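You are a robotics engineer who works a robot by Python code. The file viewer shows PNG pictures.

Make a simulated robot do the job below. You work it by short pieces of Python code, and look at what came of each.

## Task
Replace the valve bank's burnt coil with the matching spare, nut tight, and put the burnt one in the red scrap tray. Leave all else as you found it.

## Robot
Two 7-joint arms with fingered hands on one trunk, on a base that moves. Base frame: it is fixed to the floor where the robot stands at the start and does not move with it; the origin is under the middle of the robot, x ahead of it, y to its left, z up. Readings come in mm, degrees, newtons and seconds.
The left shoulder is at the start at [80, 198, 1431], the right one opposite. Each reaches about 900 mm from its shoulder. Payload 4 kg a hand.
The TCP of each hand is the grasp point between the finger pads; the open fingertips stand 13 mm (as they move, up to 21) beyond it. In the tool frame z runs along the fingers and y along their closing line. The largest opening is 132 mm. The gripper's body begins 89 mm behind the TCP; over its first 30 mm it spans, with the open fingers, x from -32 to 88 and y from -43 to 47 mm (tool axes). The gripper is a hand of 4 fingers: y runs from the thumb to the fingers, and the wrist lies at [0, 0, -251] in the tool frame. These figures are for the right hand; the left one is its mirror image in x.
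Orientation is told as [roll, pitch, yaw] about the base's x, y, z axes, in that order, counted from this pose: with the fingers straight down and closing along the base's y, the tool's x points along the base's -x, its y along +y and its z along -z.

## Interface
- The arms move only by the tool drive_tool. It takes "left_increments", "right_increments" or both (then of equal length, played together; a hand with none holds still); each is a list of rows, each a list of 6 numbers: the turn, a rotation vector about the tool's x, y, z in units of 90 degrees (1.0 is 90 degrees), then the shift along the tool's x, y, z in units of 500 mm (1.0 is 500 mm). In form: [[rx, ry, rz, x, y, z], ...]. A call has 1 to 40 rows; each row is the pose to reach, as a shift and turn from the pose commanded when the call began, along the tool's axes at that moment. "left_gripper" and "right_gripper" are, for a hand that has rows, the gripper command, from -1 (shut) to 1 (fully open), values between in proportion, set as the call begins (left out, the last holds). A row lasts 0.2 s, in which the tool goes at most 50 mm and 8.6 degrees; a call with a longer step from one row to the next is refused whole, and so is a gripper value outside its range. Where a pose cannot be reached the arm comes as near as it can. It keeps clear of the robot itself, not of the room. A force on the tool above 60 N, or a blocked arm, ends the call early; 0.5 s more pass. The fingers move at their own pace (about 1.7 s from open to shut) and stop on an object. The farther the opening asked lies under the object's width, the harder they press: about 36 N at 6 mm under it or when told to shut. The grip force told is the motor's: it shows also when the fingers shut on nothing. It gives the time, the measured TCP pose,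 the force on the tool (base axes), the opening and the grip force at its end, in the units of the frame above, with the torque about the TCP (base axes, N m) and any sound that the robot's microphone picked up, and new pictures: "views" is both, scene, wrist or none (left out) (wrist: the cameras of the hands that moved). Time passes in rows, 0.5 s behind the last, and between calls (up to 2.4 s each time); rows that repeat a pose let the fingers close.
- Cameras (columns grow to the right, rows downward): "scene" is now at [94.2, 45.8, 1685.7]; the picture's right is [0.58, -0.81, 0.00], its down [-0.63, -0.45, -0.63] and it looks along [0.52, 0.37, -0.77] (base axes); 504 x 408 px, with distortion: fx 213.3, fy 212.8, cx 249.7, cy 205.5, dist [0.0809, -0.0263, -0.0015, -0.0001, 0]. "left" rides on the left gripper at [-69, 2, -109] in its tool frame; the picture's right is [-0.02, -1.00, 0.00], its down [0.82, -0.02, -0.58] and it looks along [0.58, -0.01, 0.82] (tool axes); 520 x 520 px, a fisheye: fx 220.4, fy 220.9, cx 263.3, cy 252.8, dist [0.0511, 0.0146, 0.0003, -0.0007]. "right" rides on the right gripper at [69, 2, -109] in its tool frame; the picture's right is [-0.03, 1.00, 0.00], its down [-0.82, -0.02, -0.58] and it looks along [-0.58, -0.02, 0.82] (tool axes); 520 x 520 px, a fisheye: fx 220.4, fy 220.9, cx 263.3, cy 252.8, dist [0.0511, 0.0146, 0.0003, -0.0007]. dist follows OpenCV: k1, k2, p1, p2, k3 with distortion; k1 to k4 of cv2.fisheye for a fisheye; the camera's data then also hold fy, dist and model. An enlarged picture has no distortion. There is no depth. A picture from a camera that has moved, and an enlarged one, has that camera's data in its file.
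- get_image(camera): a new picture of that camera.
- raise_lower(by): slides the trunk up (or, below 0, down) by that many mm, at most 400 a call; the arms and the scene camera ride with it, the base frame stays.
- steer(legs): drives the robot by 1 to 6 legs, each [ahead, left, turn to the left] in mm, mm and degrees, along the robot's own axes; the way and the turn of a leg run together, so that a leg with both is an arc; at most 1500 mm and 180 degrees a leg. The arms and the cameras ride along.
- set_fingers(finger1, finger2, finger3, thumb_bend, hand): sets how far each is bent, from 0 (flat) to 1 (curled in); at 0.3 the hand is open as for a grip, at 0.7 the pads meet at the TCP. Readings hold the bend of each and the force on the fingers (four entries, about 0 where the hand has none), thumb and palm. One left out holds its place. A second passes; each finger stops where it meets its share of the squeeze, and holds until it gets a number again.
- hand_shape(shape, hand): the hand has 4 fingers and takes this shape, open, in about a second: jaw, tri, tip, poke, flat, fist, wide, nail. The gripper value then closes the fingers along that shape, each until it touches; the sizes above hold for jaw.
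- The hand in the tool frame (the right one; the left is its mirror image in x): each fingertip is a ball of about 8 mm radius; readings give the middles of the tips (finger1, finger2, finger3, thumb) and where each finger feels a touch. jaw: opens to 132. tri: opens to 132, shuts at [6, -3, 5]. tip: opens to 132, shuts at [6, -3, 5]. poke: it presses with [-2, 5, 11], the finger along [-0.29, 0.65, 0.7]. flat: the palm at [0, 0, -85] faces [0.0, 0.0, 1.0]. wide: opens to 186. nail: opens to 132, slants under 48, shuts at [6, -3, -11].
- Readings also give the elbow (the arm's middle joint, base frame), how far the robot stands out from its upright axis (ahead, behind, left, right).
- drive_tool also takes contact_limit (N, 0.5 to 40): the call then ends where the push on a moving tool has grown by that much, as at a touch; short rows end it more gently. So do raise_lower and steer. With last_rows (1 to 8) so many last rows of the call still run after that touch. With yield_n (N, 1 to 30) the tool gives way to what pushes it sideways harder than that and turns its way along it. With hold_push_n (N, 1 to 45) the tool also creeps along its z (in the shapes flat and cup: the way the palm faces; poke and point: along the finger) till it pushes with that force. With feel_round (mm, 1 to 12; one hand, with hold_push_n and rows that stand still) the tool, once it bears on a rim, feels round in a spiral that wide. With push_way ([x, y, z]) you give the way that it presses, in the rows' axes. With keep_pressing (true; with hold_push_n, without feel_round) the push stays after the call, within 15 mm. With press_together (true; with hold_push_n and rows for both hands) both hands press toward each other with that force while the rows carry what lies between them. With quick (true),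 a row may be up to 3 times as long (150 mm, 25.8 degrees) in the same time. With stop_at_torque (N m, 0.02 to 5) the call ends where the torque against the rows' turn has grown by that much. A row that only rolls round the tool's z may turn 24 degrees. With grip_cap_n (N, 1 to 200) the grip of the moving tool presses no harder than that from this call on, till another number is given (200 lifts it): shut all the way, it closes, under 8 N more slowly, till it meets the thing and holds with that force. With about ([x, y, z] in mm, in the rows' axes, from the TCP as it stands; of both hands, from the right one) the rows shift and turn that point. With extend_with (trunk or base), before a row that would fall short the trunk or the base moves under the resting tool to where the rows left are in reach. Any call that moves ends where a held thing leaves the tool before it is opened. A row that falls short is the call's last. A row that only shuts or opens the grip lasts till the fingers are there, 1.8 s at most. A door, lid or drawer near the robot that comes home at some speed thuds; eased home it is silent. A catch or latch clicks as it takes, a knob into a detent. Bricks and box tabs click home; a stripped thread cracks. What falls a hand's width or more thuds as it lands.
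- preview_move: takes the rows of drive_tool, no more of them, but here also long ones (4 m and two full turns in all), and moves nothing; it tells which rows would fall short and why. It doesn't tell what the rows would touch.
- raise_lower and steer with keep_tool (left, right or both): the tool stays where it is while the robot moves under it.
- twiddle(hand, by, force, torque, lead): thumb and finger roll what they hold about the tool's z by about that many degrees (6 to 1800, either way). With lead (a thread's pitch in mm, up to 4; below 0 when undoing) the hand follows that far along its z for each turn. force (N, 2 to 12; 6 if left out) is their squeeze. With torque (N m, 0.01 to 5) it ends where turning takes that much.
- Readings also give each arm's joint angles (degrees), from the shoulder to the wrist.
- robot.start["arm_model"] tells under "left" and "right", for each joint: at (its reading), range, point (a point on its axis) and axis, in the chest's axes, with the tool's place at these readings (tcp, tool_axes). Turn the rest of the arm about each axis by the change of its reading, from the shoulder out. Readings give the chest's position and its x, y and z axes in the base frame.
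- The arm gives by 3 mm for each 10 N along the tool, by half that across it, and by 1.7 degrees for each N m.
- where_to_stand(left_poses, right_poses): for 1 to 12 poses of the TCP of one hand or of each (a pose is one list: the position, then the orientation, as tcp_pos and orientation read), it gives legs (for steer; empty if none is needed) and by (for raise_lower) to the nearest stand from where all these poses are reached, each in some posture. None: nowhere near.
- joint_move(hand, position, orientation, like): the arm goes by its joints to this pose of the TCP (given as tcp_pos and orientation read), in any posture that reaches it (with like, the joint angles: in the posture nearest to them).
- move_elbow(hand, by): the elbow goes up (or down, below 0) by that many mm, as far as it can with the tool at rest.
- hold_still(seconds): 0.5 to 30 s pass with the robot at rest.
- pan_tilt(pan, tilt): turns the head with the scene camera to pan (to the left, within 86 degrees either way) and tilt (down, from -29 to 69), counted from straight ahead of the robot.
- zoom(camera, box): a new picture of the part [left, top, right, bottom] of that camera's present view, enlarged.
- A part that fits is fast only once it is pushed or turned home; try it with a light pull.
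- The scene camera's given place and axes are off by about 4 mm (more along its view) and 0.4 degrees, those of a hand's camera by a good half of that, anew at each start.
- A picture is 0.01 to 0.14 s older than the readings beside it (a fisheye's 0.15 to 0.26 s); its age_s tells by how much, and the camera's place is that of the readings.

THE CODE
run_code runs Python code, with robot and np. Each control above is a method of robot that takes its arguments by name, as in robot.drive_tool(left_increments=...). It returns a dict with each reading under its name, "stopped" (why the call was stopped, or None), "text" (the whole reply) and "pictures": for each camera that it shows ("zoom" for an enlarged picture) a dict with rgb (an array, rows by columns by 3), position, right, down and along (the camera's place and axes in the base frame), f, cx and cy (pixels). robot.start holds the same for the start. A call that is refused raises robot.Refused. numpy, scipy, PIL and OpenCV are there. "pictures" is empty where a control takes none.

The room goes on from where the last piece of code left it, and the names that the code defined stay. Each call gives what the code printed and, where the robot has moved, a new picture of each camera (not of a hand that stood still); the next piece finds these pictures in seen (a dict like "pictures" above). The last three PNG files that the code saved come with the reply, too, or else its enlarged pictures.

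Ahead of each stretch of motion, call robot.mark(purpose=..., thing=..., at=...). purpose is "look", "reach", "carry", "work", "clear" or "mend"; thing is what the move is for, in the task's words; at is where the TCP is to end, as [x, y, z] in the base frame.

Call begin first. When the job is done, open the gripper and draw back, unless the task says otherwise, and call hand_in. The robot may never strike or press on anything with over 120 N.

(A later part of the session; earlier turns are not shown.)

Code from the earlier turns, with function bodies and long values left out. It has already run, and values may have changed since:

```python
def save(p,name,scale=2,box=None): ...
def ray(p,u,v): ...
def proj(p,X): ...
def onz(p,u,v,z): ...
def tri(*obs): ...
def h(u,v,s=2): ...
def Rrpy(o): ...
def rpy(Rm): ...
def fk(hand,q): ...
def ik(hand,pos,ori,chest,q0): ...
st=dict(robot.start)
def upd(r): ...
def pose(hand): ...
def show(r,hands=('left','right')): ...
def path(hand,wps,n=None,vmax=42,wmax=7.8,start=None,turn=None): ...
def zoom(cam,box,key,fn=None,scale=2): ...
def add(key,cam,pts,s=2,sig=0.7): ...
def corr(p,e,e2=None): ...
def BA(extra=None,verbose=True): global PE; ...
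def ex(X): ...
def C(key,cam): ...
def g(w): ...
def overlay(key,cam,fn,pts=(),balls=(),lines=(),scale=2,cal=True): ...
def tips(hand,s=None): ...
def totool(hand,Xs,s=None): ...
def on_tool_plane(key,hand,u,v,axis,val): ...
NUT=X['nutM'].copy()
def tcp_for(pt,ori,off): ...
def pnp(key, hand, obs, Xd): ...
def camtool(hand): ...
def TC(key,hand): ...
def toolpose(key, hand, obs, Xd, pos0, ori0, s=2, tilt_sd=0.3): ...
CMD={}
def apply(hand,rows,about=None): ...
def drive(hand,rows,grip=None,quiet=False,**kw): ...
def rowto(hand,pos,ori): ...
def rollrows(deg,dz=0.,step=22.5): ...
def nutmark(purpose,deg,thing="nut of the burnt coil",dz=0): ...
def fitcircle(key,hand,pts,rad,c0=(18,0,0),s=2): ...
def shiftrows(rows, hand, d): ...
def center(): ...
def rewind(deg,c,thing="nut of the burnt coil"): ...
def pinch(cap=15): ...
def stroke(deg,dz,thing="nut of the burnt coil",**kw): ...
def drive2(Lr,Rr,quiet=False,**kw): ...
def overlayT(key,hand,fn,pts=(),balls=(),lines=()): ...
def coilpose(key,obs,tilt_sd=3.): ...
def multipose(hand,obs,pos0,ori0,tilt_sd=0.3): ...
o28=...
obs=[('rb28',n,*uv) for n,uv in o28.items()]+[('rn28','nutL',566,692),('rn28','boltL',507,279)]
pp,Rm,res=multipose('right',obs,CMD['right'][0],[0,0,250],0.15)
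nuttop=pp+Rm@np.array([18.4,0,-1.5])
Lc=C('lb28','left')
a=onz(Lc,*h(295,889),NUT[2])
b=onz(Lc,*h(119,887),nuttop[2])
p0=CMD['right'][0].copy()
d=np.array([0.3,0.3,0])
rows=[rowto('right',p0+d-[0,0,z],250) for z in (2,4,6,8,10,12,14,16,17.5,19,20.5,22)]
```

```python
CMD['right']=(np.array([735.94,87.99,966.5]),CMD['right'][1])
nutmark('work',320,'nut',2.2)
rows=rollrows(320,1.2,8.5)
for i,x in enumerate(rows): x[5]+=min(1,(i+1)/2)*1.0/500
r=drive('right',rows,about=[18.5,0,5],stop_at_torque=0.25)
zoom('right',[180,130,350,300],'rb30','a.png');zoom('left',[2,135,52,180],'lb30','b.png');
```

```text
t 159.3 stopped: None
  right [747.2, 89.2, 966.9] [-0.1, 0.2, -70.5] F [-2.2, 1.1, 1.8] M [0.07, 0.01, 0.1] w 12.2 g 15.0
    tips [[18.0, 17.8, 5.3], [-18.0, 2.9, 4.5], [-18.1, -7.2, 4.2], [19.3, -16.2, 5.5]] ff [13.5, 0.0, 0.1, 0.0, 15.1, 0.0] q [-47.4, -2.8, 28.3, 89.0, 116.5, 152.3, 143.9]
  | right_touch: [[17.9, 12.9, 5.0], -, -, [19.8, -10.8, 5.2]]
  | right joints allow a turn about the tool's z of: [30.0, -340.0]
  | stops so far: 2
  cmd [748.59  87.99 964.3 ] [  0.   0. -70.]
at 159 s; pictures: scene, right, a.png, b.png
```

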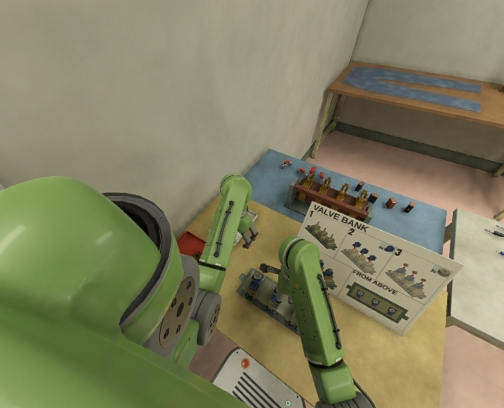

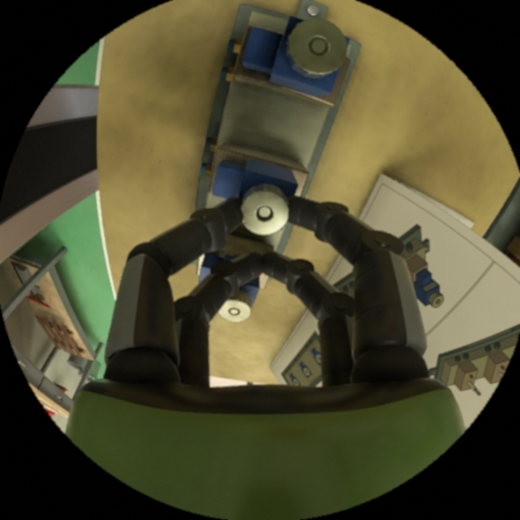

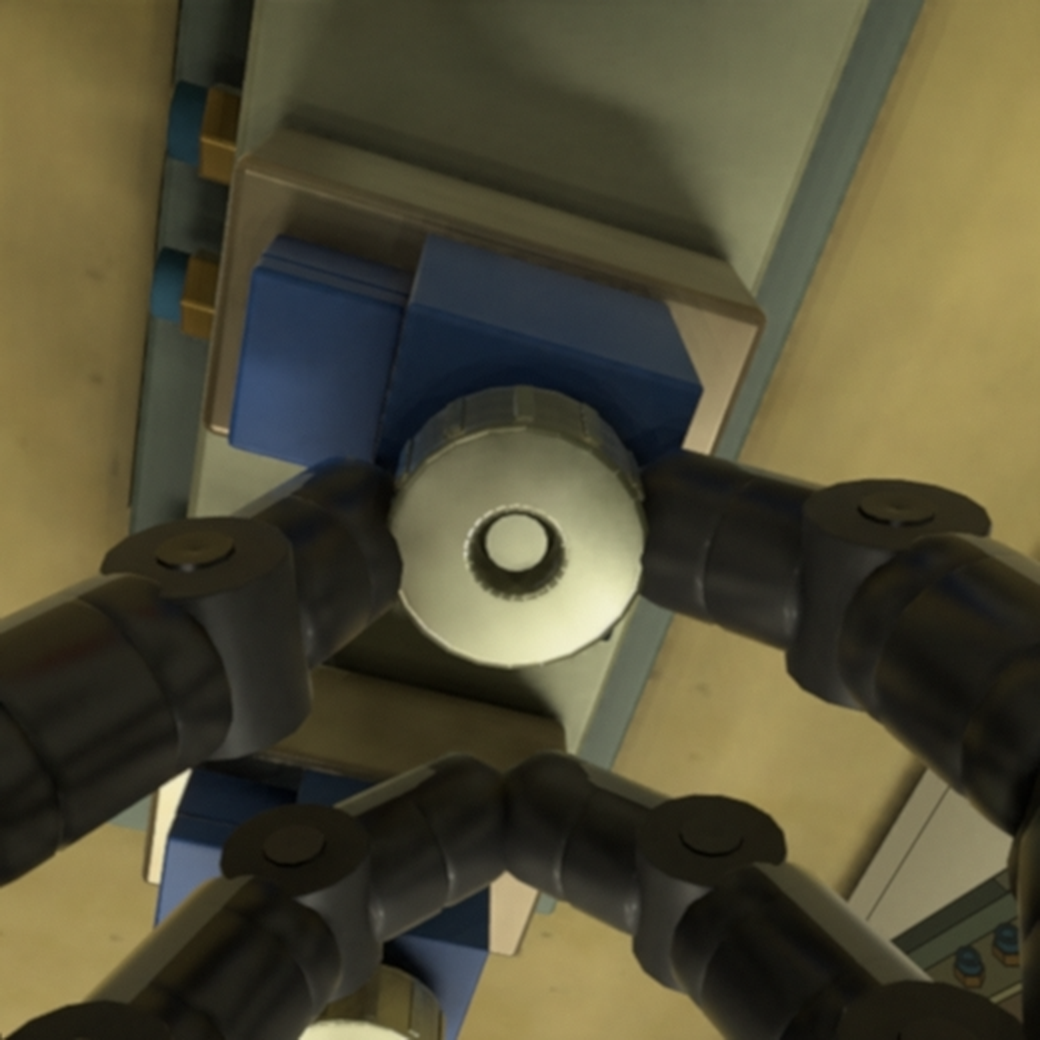

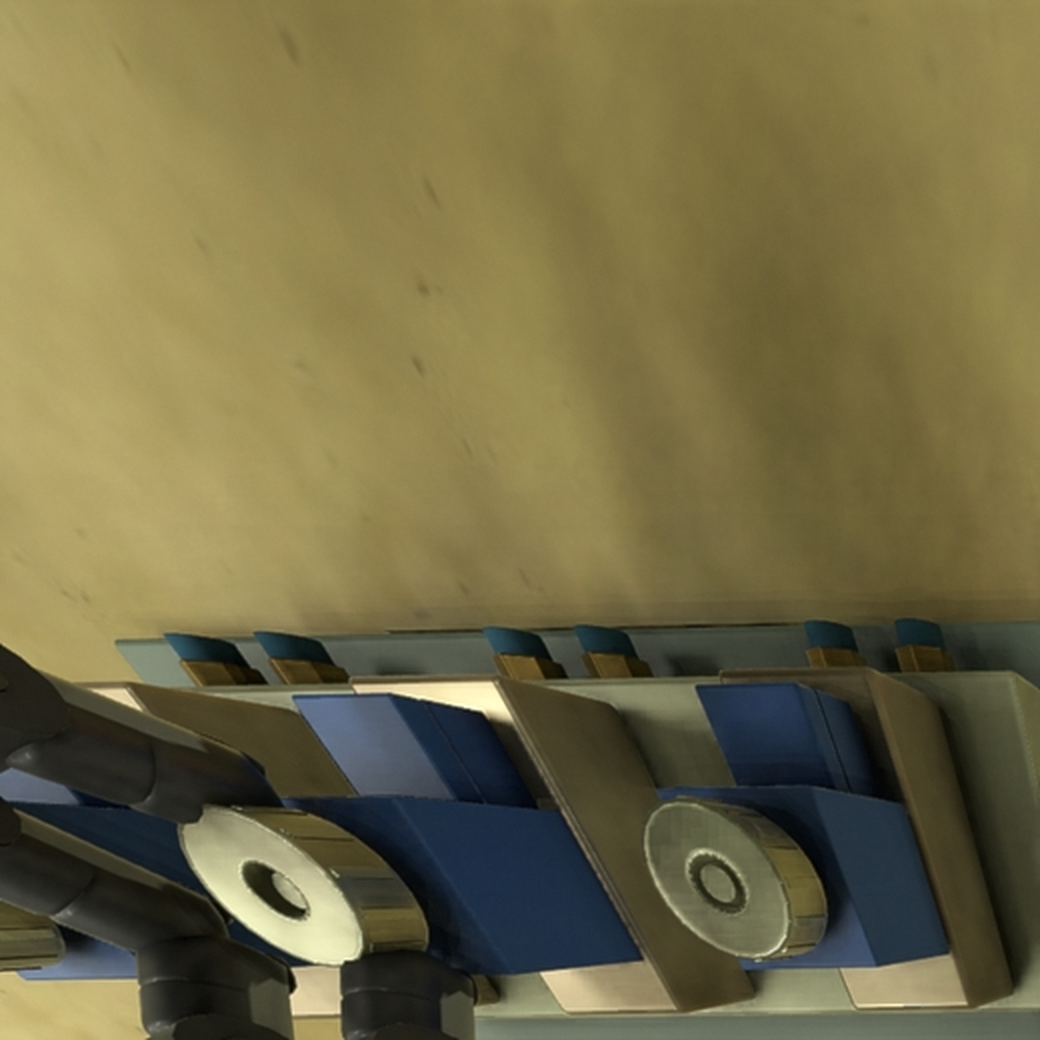

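```python
print(center())
r=rewind(-325,[742.3,105.3,960.6],'nut');r=pinch()
zoom('right',[180,130,350,300],'rb31','a.png');
```

```text
[742.44 104.9  959.3 ]
pinch [737.3, 88.5, 965.0] [-1.3, -0.1, -0.2] [11.0, 0.0, 0.1, 0.0, 12.3, 0.1] [[18.1, 12.3, 4.4], None, None, [18.1, -13.1, 4.8]] None
at 168 s; pictures: scene, right, a.png
```

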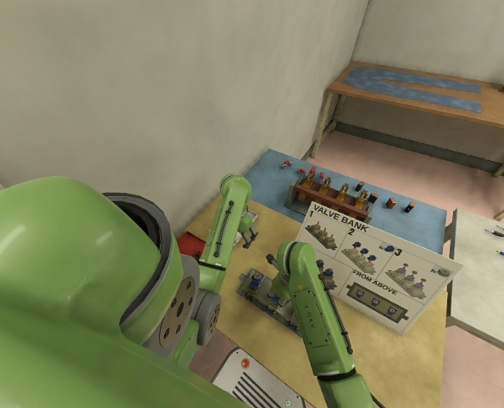

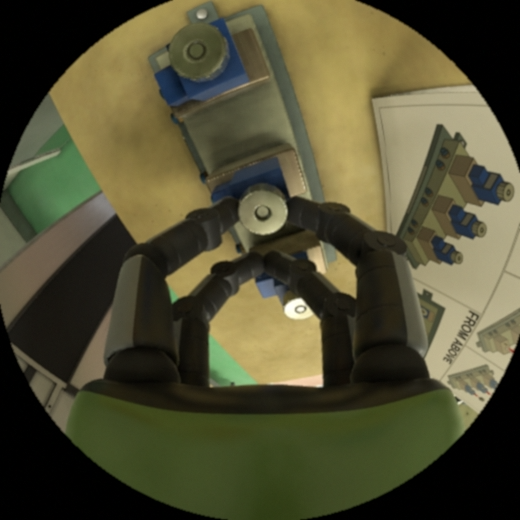

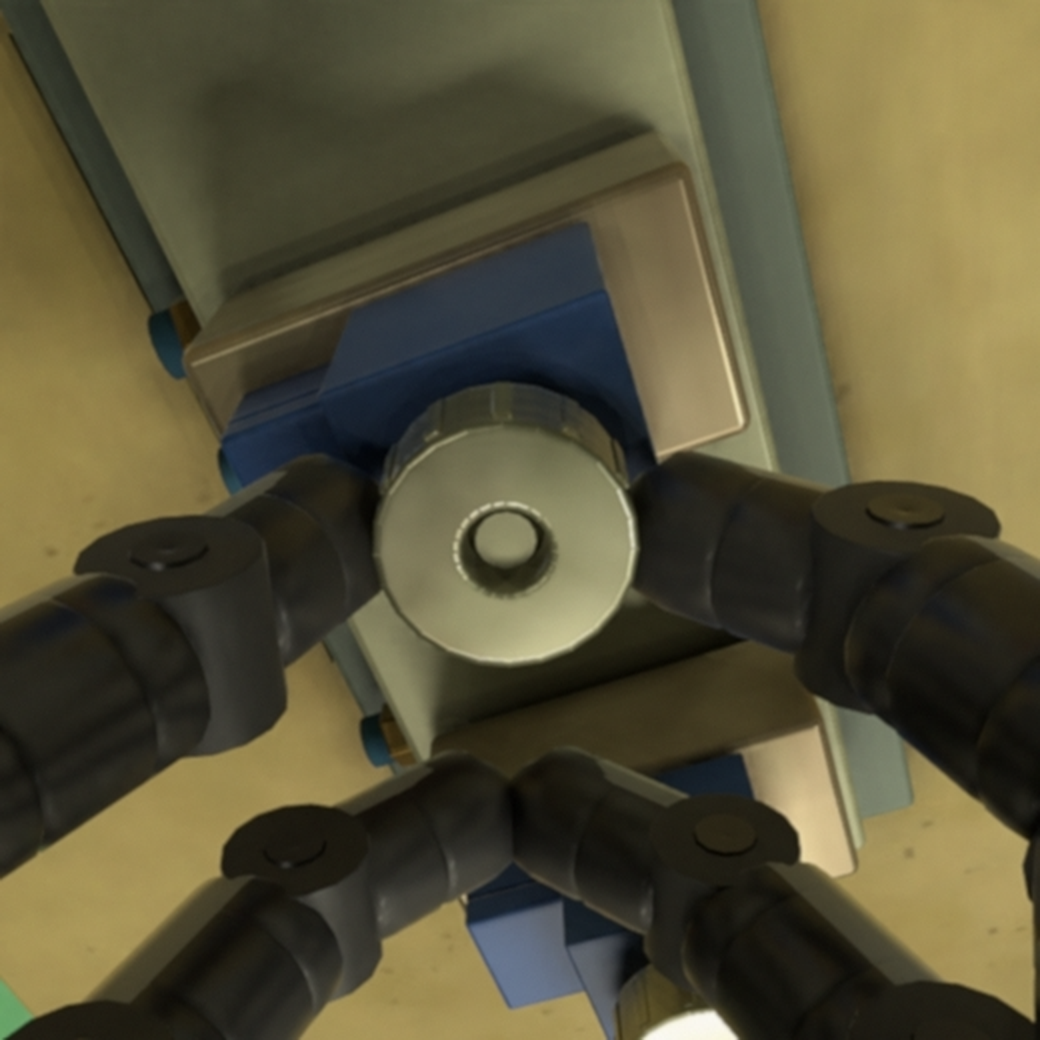

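```python
nutmark('work',325,'nut',1.2)
r=drive('right',rollrows(325,1.2,8.5),about=[18.3,0,5],stop_at_torque=0.25)
zoom('right',[180,130,350,300],'rb32','a.png');zoom('left',[2,135,52,180],'lb32','b.png');
```

```text
t 176.6 stopped: None
  right [748.7, 88.1, 965.0] [0.0, -0.2, -70.2] F [1.6, 0.2, -0.1] M [-0.02, 0.0, 0.02] w 13.6 g 15.4
    tips [[18.2, 16.8, 4.1], [-18.1, 4.4, 3.8], [-18.1, -6.1, 3.6], [19.3, -17.5, 4.8]] ff [13.2, 0.0, 0.0, 0.0, 12.3, 0.0] q [-47.7, -1.5, 25.8, 90.5, 115.1, 153.4, 142.9]
  | right_touch: [[18.3, 11.7, 3.5], -, -, [18.2, -11.6, 4.6]]
  | right joints allow a turn about the tool's z of: [30.0, -340.0]
  | stops so far: 2
  cmd [748.64  88.39 964.4 ] [  0.   0. -70.]
at 177 s; pictures: scene, right, a.png, b.png
```

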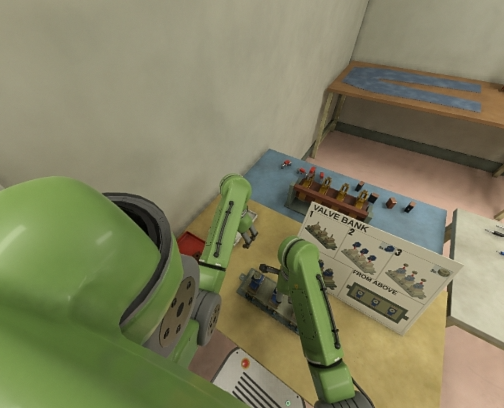

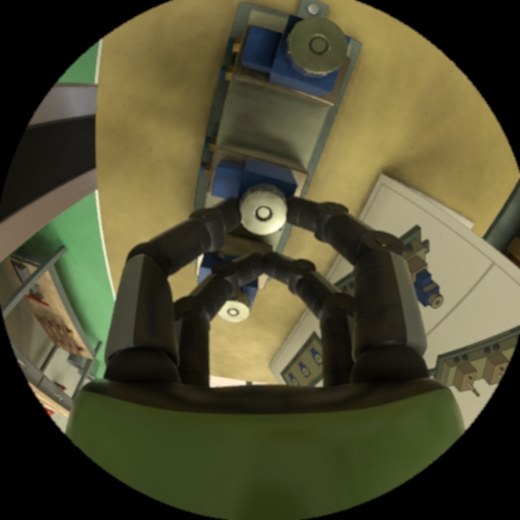

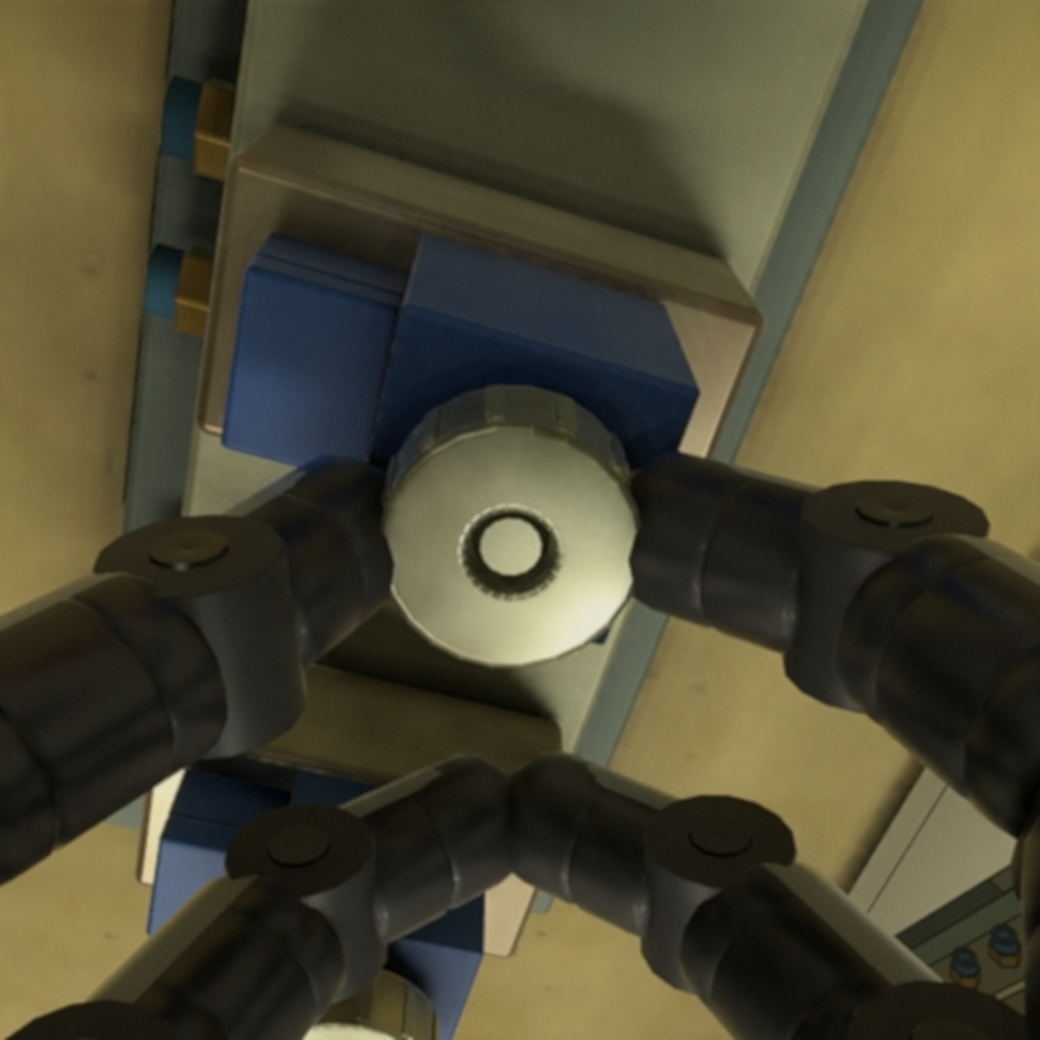

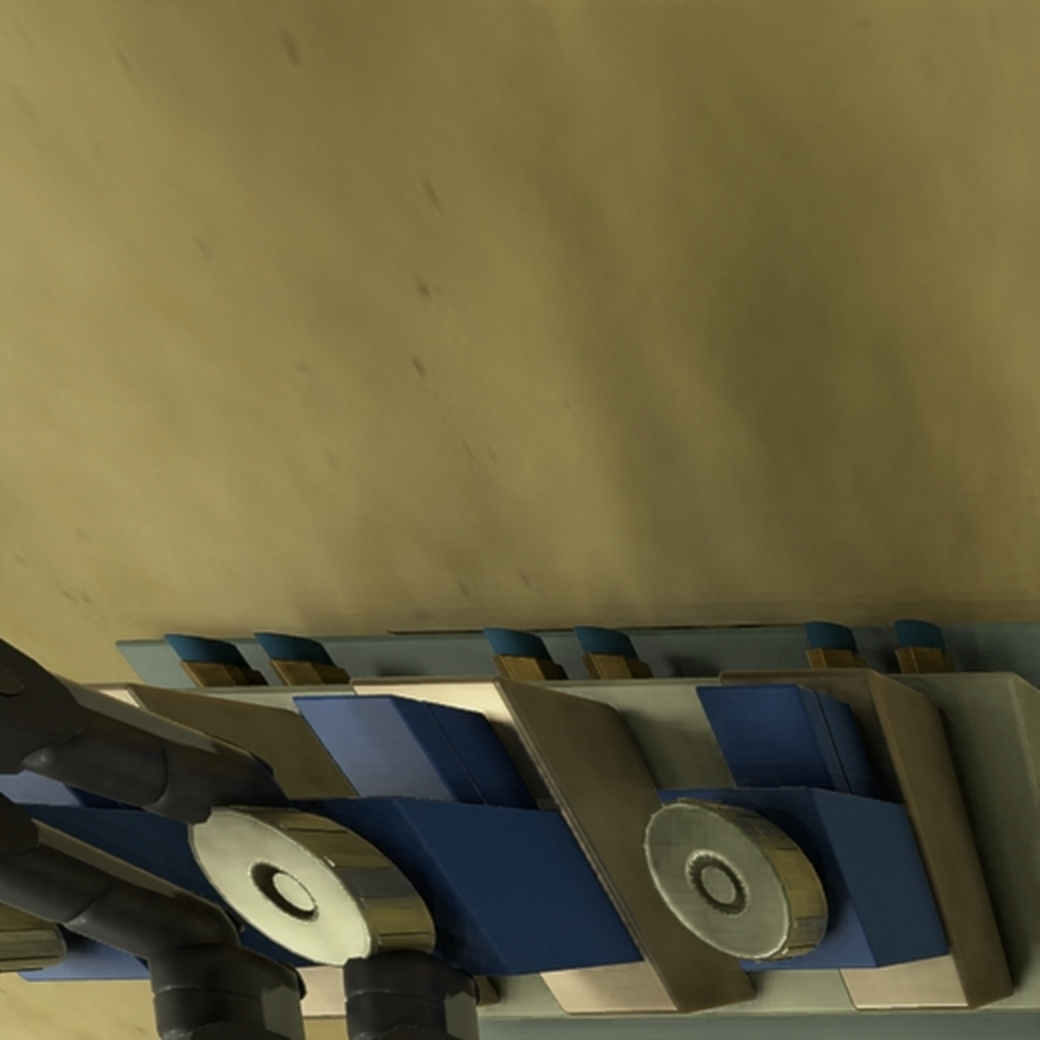

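```python
r=rewind(-325,[742.6,105.3,960.2],'nut');r=pinch(26)
nutmark('work',280,'nut',0.9)
CB=(CMD['right'][0].copy(),CMD['right'][1].copy())
rows=rollrows(325,1.0,8.5)
r=drive('right',rows,about=[18.3,0,5],stop_at_torque=0.25)
zoom('right',[180,130,350,300],'rb33','a.png');zoom('left',[2,135,52,180],'lb33','b.png');
```

```text
pinch [738.1, 88.9, 965.7] [0.1, 0.3, 0.1] [22.8, 0.0, 0.0, 0.1, 23.6, 0.0] [[18.6, 13.1, 3.3], None, None, [16.5, -13.1, 5.3]] None
t 193.7 stopped: None
  right [748.3, 90.1, 964.9] [-0.1, -0.1, -70.0] F [-0.2, 0.2, -1.1] M [0.0, 0.0, 0.0] w 13.8 g 25.6
    tips [[18.6, 16.3, 4.6], [-17.8, 4.8, 4.1], [-17.8, -4.0, 4.4], [18.9, -17.2, 4.4]] ff [24.6, 0.0, 0.1, 0.1, 24.7, 0.0] q [-47.6, 1.2, 20.6, 93.9, 113.3, 155.5, 140.8]
  | right_touch: [[19.1, 12.2, 4.4], -, -, [19.0, -11.2, 4.2]]
  | right joints allow a turn about the tool's z of: [30.0, -340.0]
  | stops so far: 2
  cmd [748.94  88.39 964.2 ] [  0.   0. -70.]
at 194 s; pictures: scene, a.png, b.png
```

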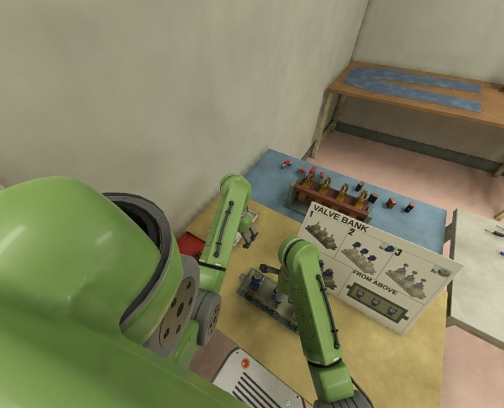

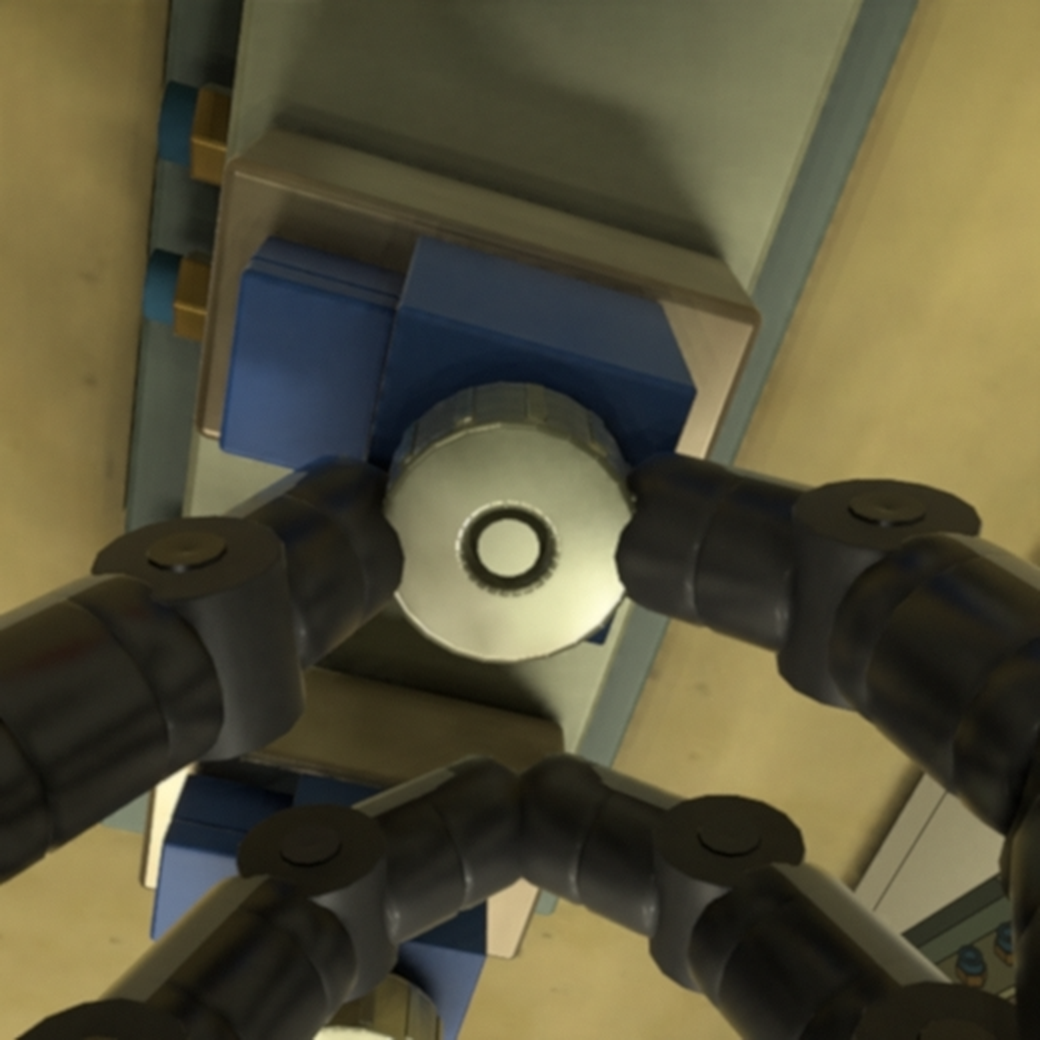

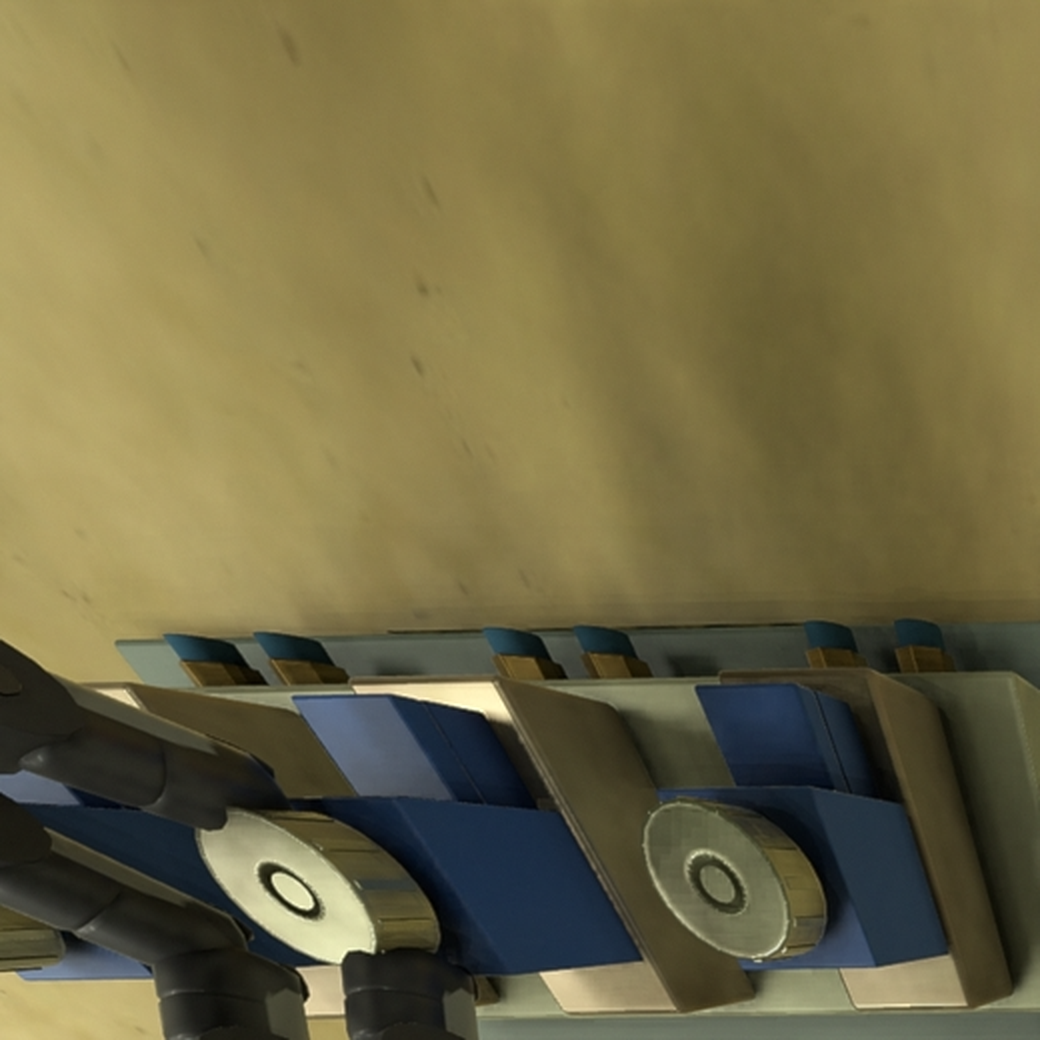

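```python
r=rewind(-180,[742.8,105.0,959.8],'nut');r=pinch(26)
zoom('right',[180,130,350,300],'rb34','c.png')
nutmark('work',90,'nut',0.3)
CB=(CMD['right'][0].copy(),CMD['right'][1].copy())
rows=rollrows(178,0.4,6)
r=drive('right',rows,about=[18.3,0,5],stop_at_torque=0.25)
zoom('right',[180,130,350,300],'rb35','a.png');zoom('left',[2,135,52,180],'lb35','b.png');
```

```text
pinch [737.1, 122.6, 964.9] [2.3, 0.8, 0.0] [22.4, 0.1, 0.1, 0.0, 24.5, 0.1] [[18.9, 12.6, 4.5], None, None, [17.2, -12.1, 3.8]] None
t 208.1 stopped: None
  right [748.7, 91.1, 965.4] [0.1, -0.2, -67.9] F [-4.2, 5.4, 0.4] M [0.02, -0.03, 0.19] w 12.2 g 26.3
    tips [[17.9, 17.1, 4.8], [-17.6, 3.0, 3.6], [-18.7, -6.1, 4.0], [18.0, -15.2, 4.2]] ff [24.5, 0.0, 0.0, 0.1, 25.4, 0.1] q [-47.7, 2.0, 18.4, 95.1, 114.2, 154.5, 139.6]
  | right_touch: [[17.7, 12.9, 4.1], -, -, [19.0, -10.9, 3.7]]
  | right joints allow a turn about the tool's z of: [40.0, -340.0]
  | stops so far: 2
  cmd [749.76  87.75 964.4 ] [  0.   0. -68.]
at 208 s; pictures: scene, c.png, a.png, b.png
```

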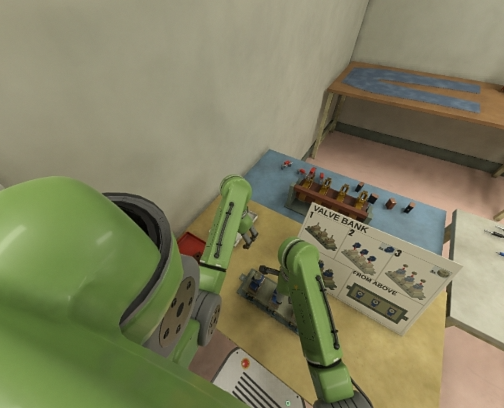

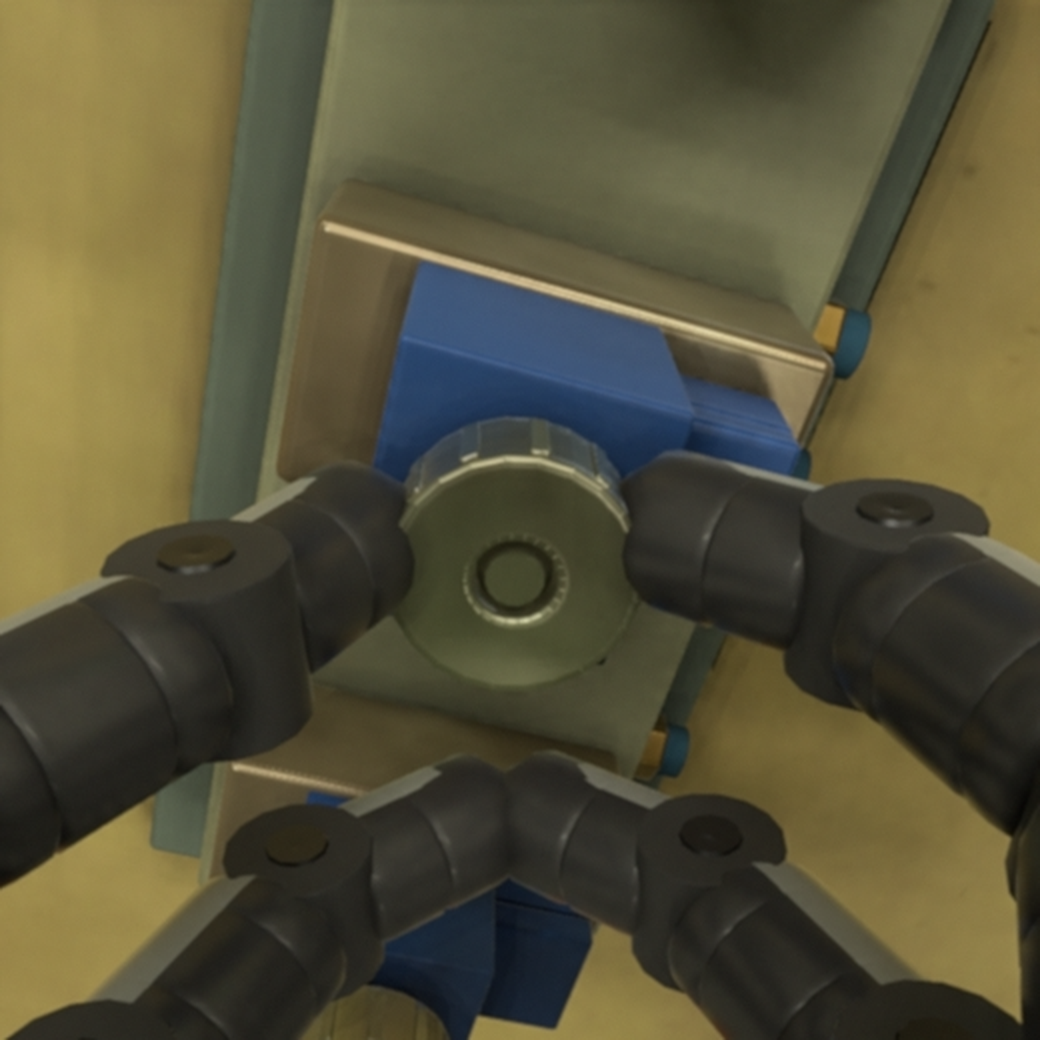

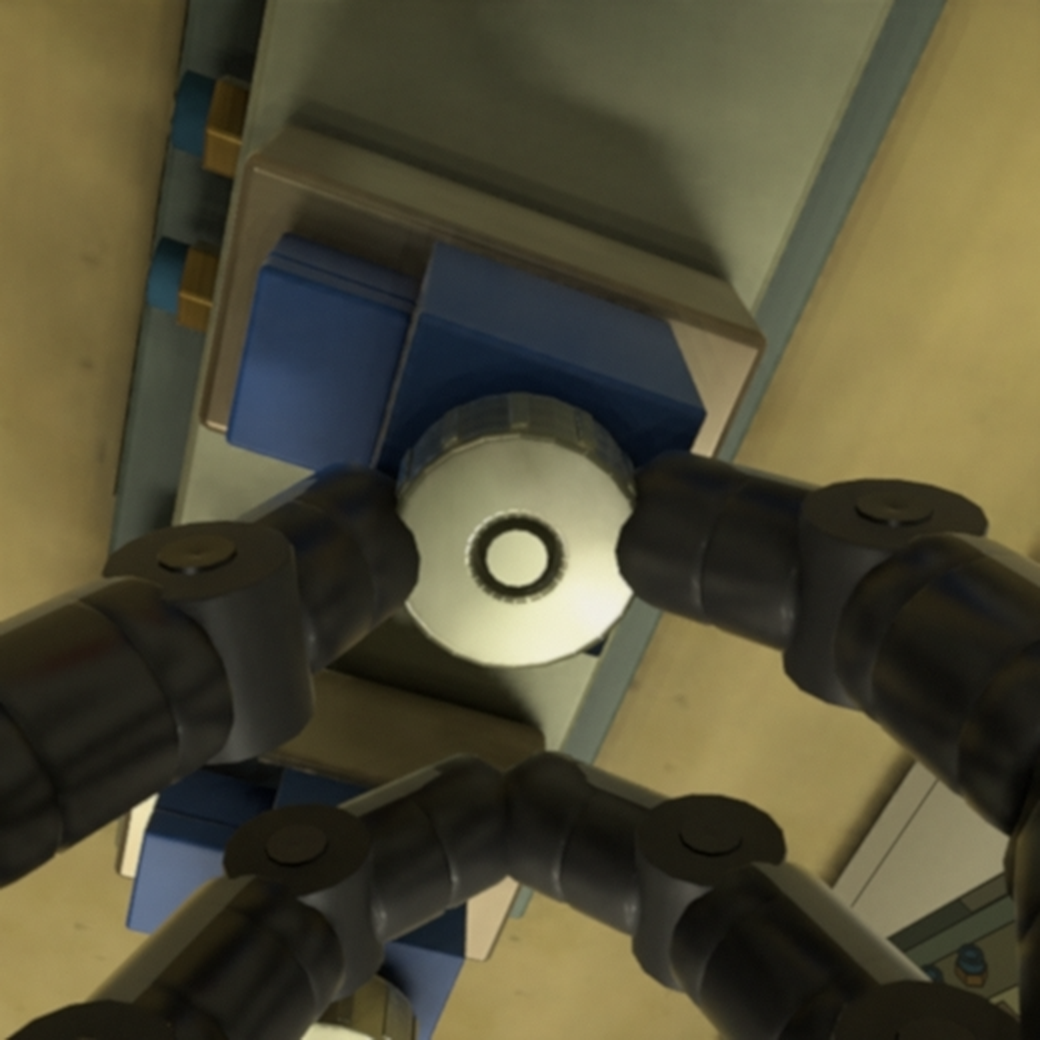

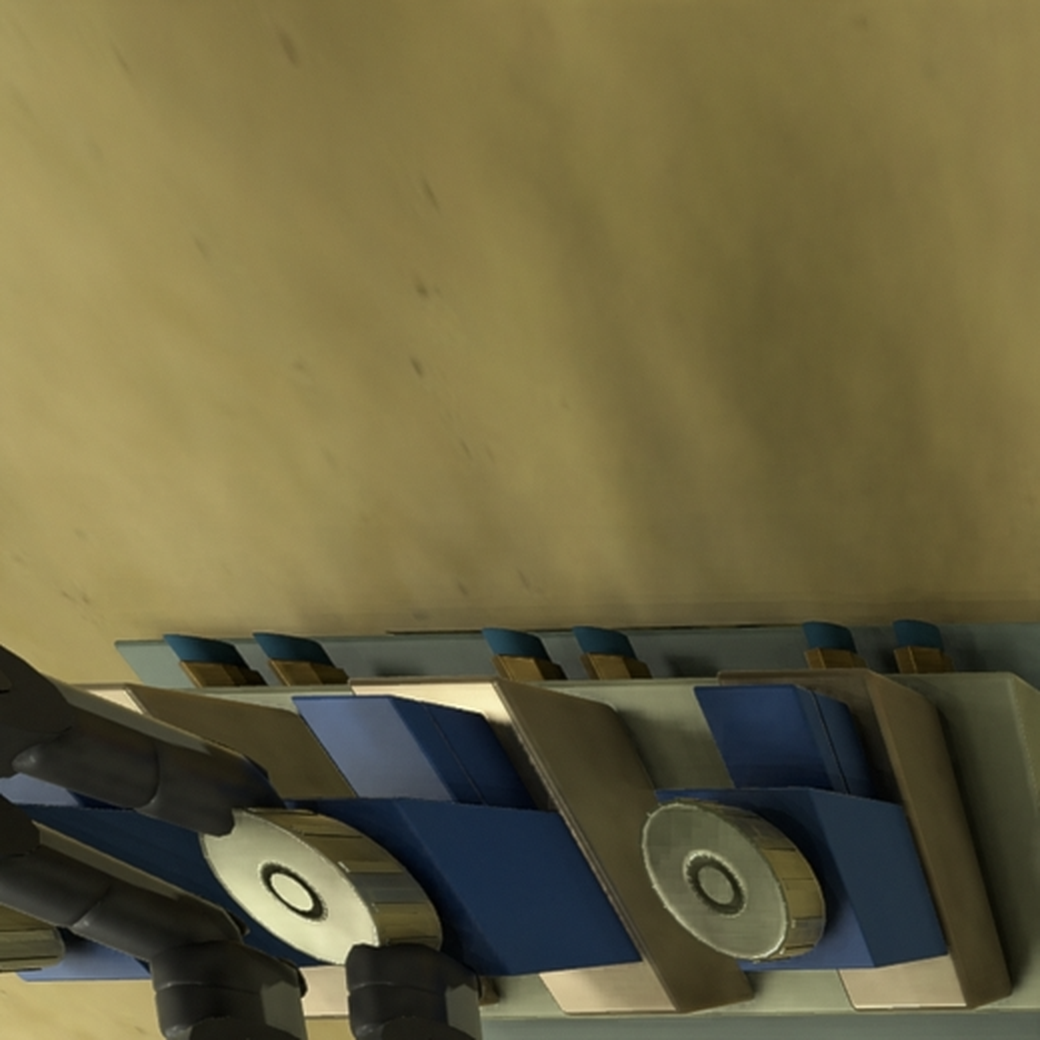

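```python
def nettorque(r):
    lever=CMD['right'][1]@np.array([17.5,0,4])/1000;F=np.array(r['right_wrist_force'])
    return r['right_moment'][2]-np.cross(lever,F)[2]
print(nettorque(st))
nutmark('work',14,'nut')
rows=shiftrows([[0,0,a/90,0,0,0] for a in (3,6,9,12,14)],'right',[-0.7,1.0,0])
r=drive('right',rows,about=[17.5,0,5],stop_at_torque=0.3);print('net',nettorque(r))
zoom('right',[180,130,350,300],'rb36','a.png');
```

```text
0.15725230976714488
t 209.5 stopped: None
  right [743.9, 90.4, 965.9] [0.2, -0.2, -81.5] F [-1.2, 3.2, -0.3] M [-0.12, -0.04, 0.29] w 12.3 g 26.2
    tips [[17.9, 17.1, 4.8], [-17.6, 3.0, 3.6], [-18.7, -6.1, 4.0], [17.4, -16.6, 4.3]] ff [25.8, 0.0, 0.0, 0.0, 25.9, 0.1] q [-48.2, 2.6, 16.3, 97.0, 112.6, 156.2, 152.3]
  | right_touch: [[18.3, 12.9, 4.7], -, -, [18.0, -12.2, 4.4]]
  | right joints allow a turn about the tool's z of: [20.0, -350.0]
  | stops so far: 2
  cmd [744.94  87.65 964.4 ] [  0.   0. -82.]
net 0.2769980642101907
at 209 s; pictures: scene, right, a.png
```

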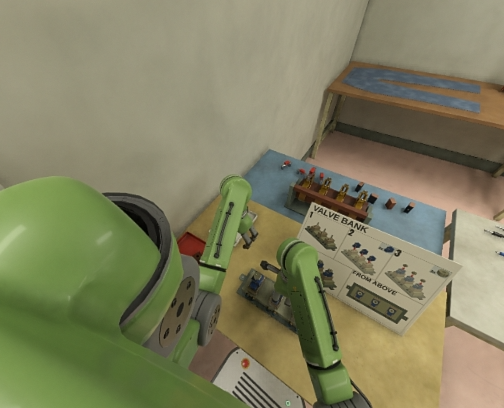

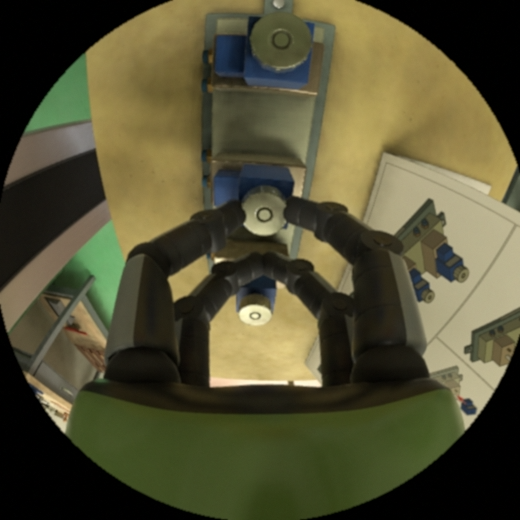

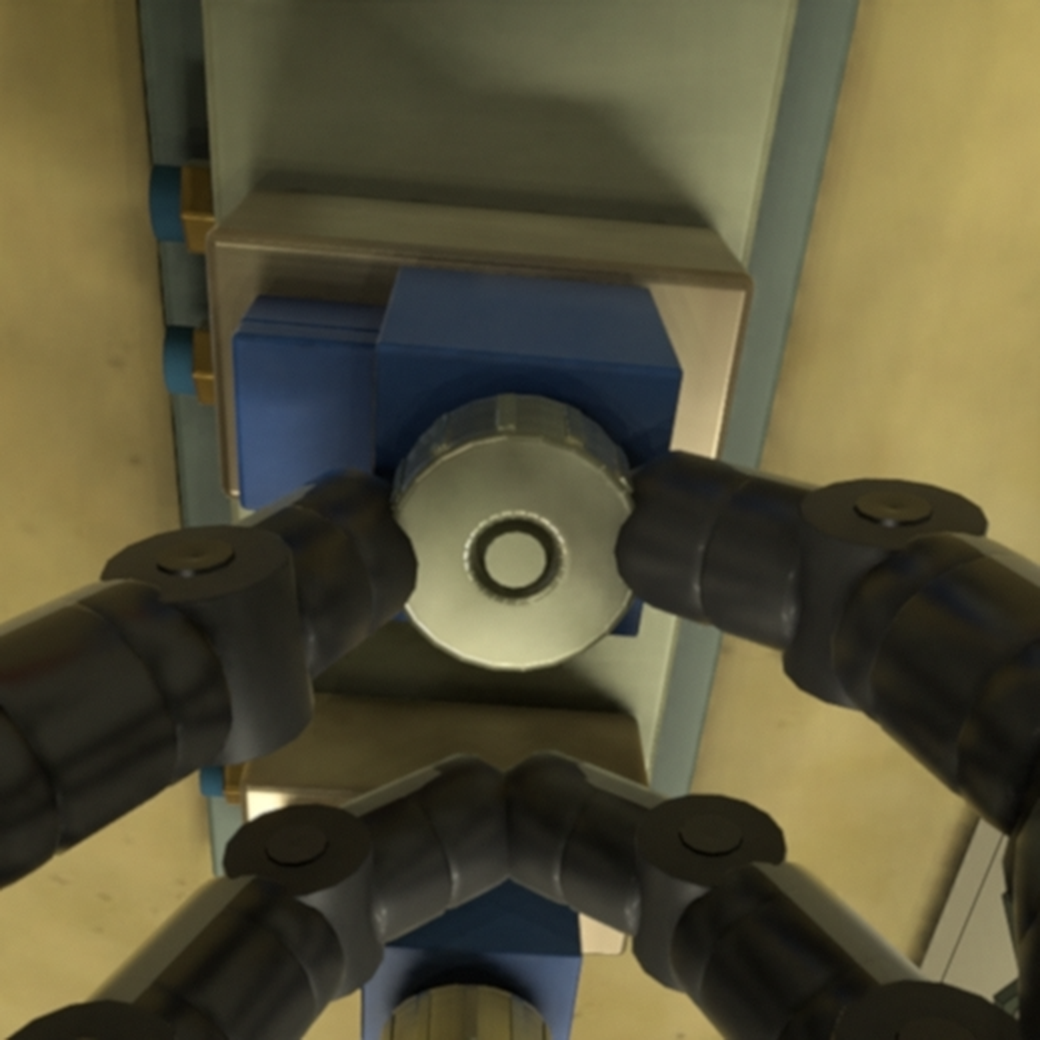

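```python
nutmark('work',15,'nut')
rows=[[0,0,a/90,0,0,0] for a in (3,6,9,12,15,15,15)]
r=drive('right',rows,about=[17.5,0,5],stop_at_torque=0.22);print('net',nettorque(r))
zoom('right',[180,130,350,300],'rb37','a.png');zoom('left',[2,135,52,180],'lb37','b.png');
```

```text
t 211.7 stopped: None
  right [739.4, 89.6, 966.5] [0.0, -0.2, -96.6] F [-1.8, 1.9, 0.9] M [-0.03, -0.01, 0.43] w 12.1 g 25.9
    tips [[17.9, 17.1, 4.8], [-17.6, 3.0, 3.6], [-18.7, -6.1, 4.0], [16.8, -16.7, 4.9]] ff [26.9, 0.0, 0.0, 0.1, 27.9, 0.1] q [-48.5, 3.5, 13.8, 99.0, 111.3, 157.8, 166.2]
  | left_mean force: [-0.03, -0.1, -0.35]
  | right_mean force: [-1.88, 3.08, 0.07]
  | right_touch: [[16.3, 12.4, 5.1], -, -, [17.6, -14.0, 5.2]]
  | right joints allow a turn about the tool's z of: [10.0, -360.0]
  | stops so far: 2
  cmd [740.37  87.61 964.4 ] [  0.   0. -97.]
net 0.39468264055507724
at 212 s; pictures: scene, right, a.png, b.png
```

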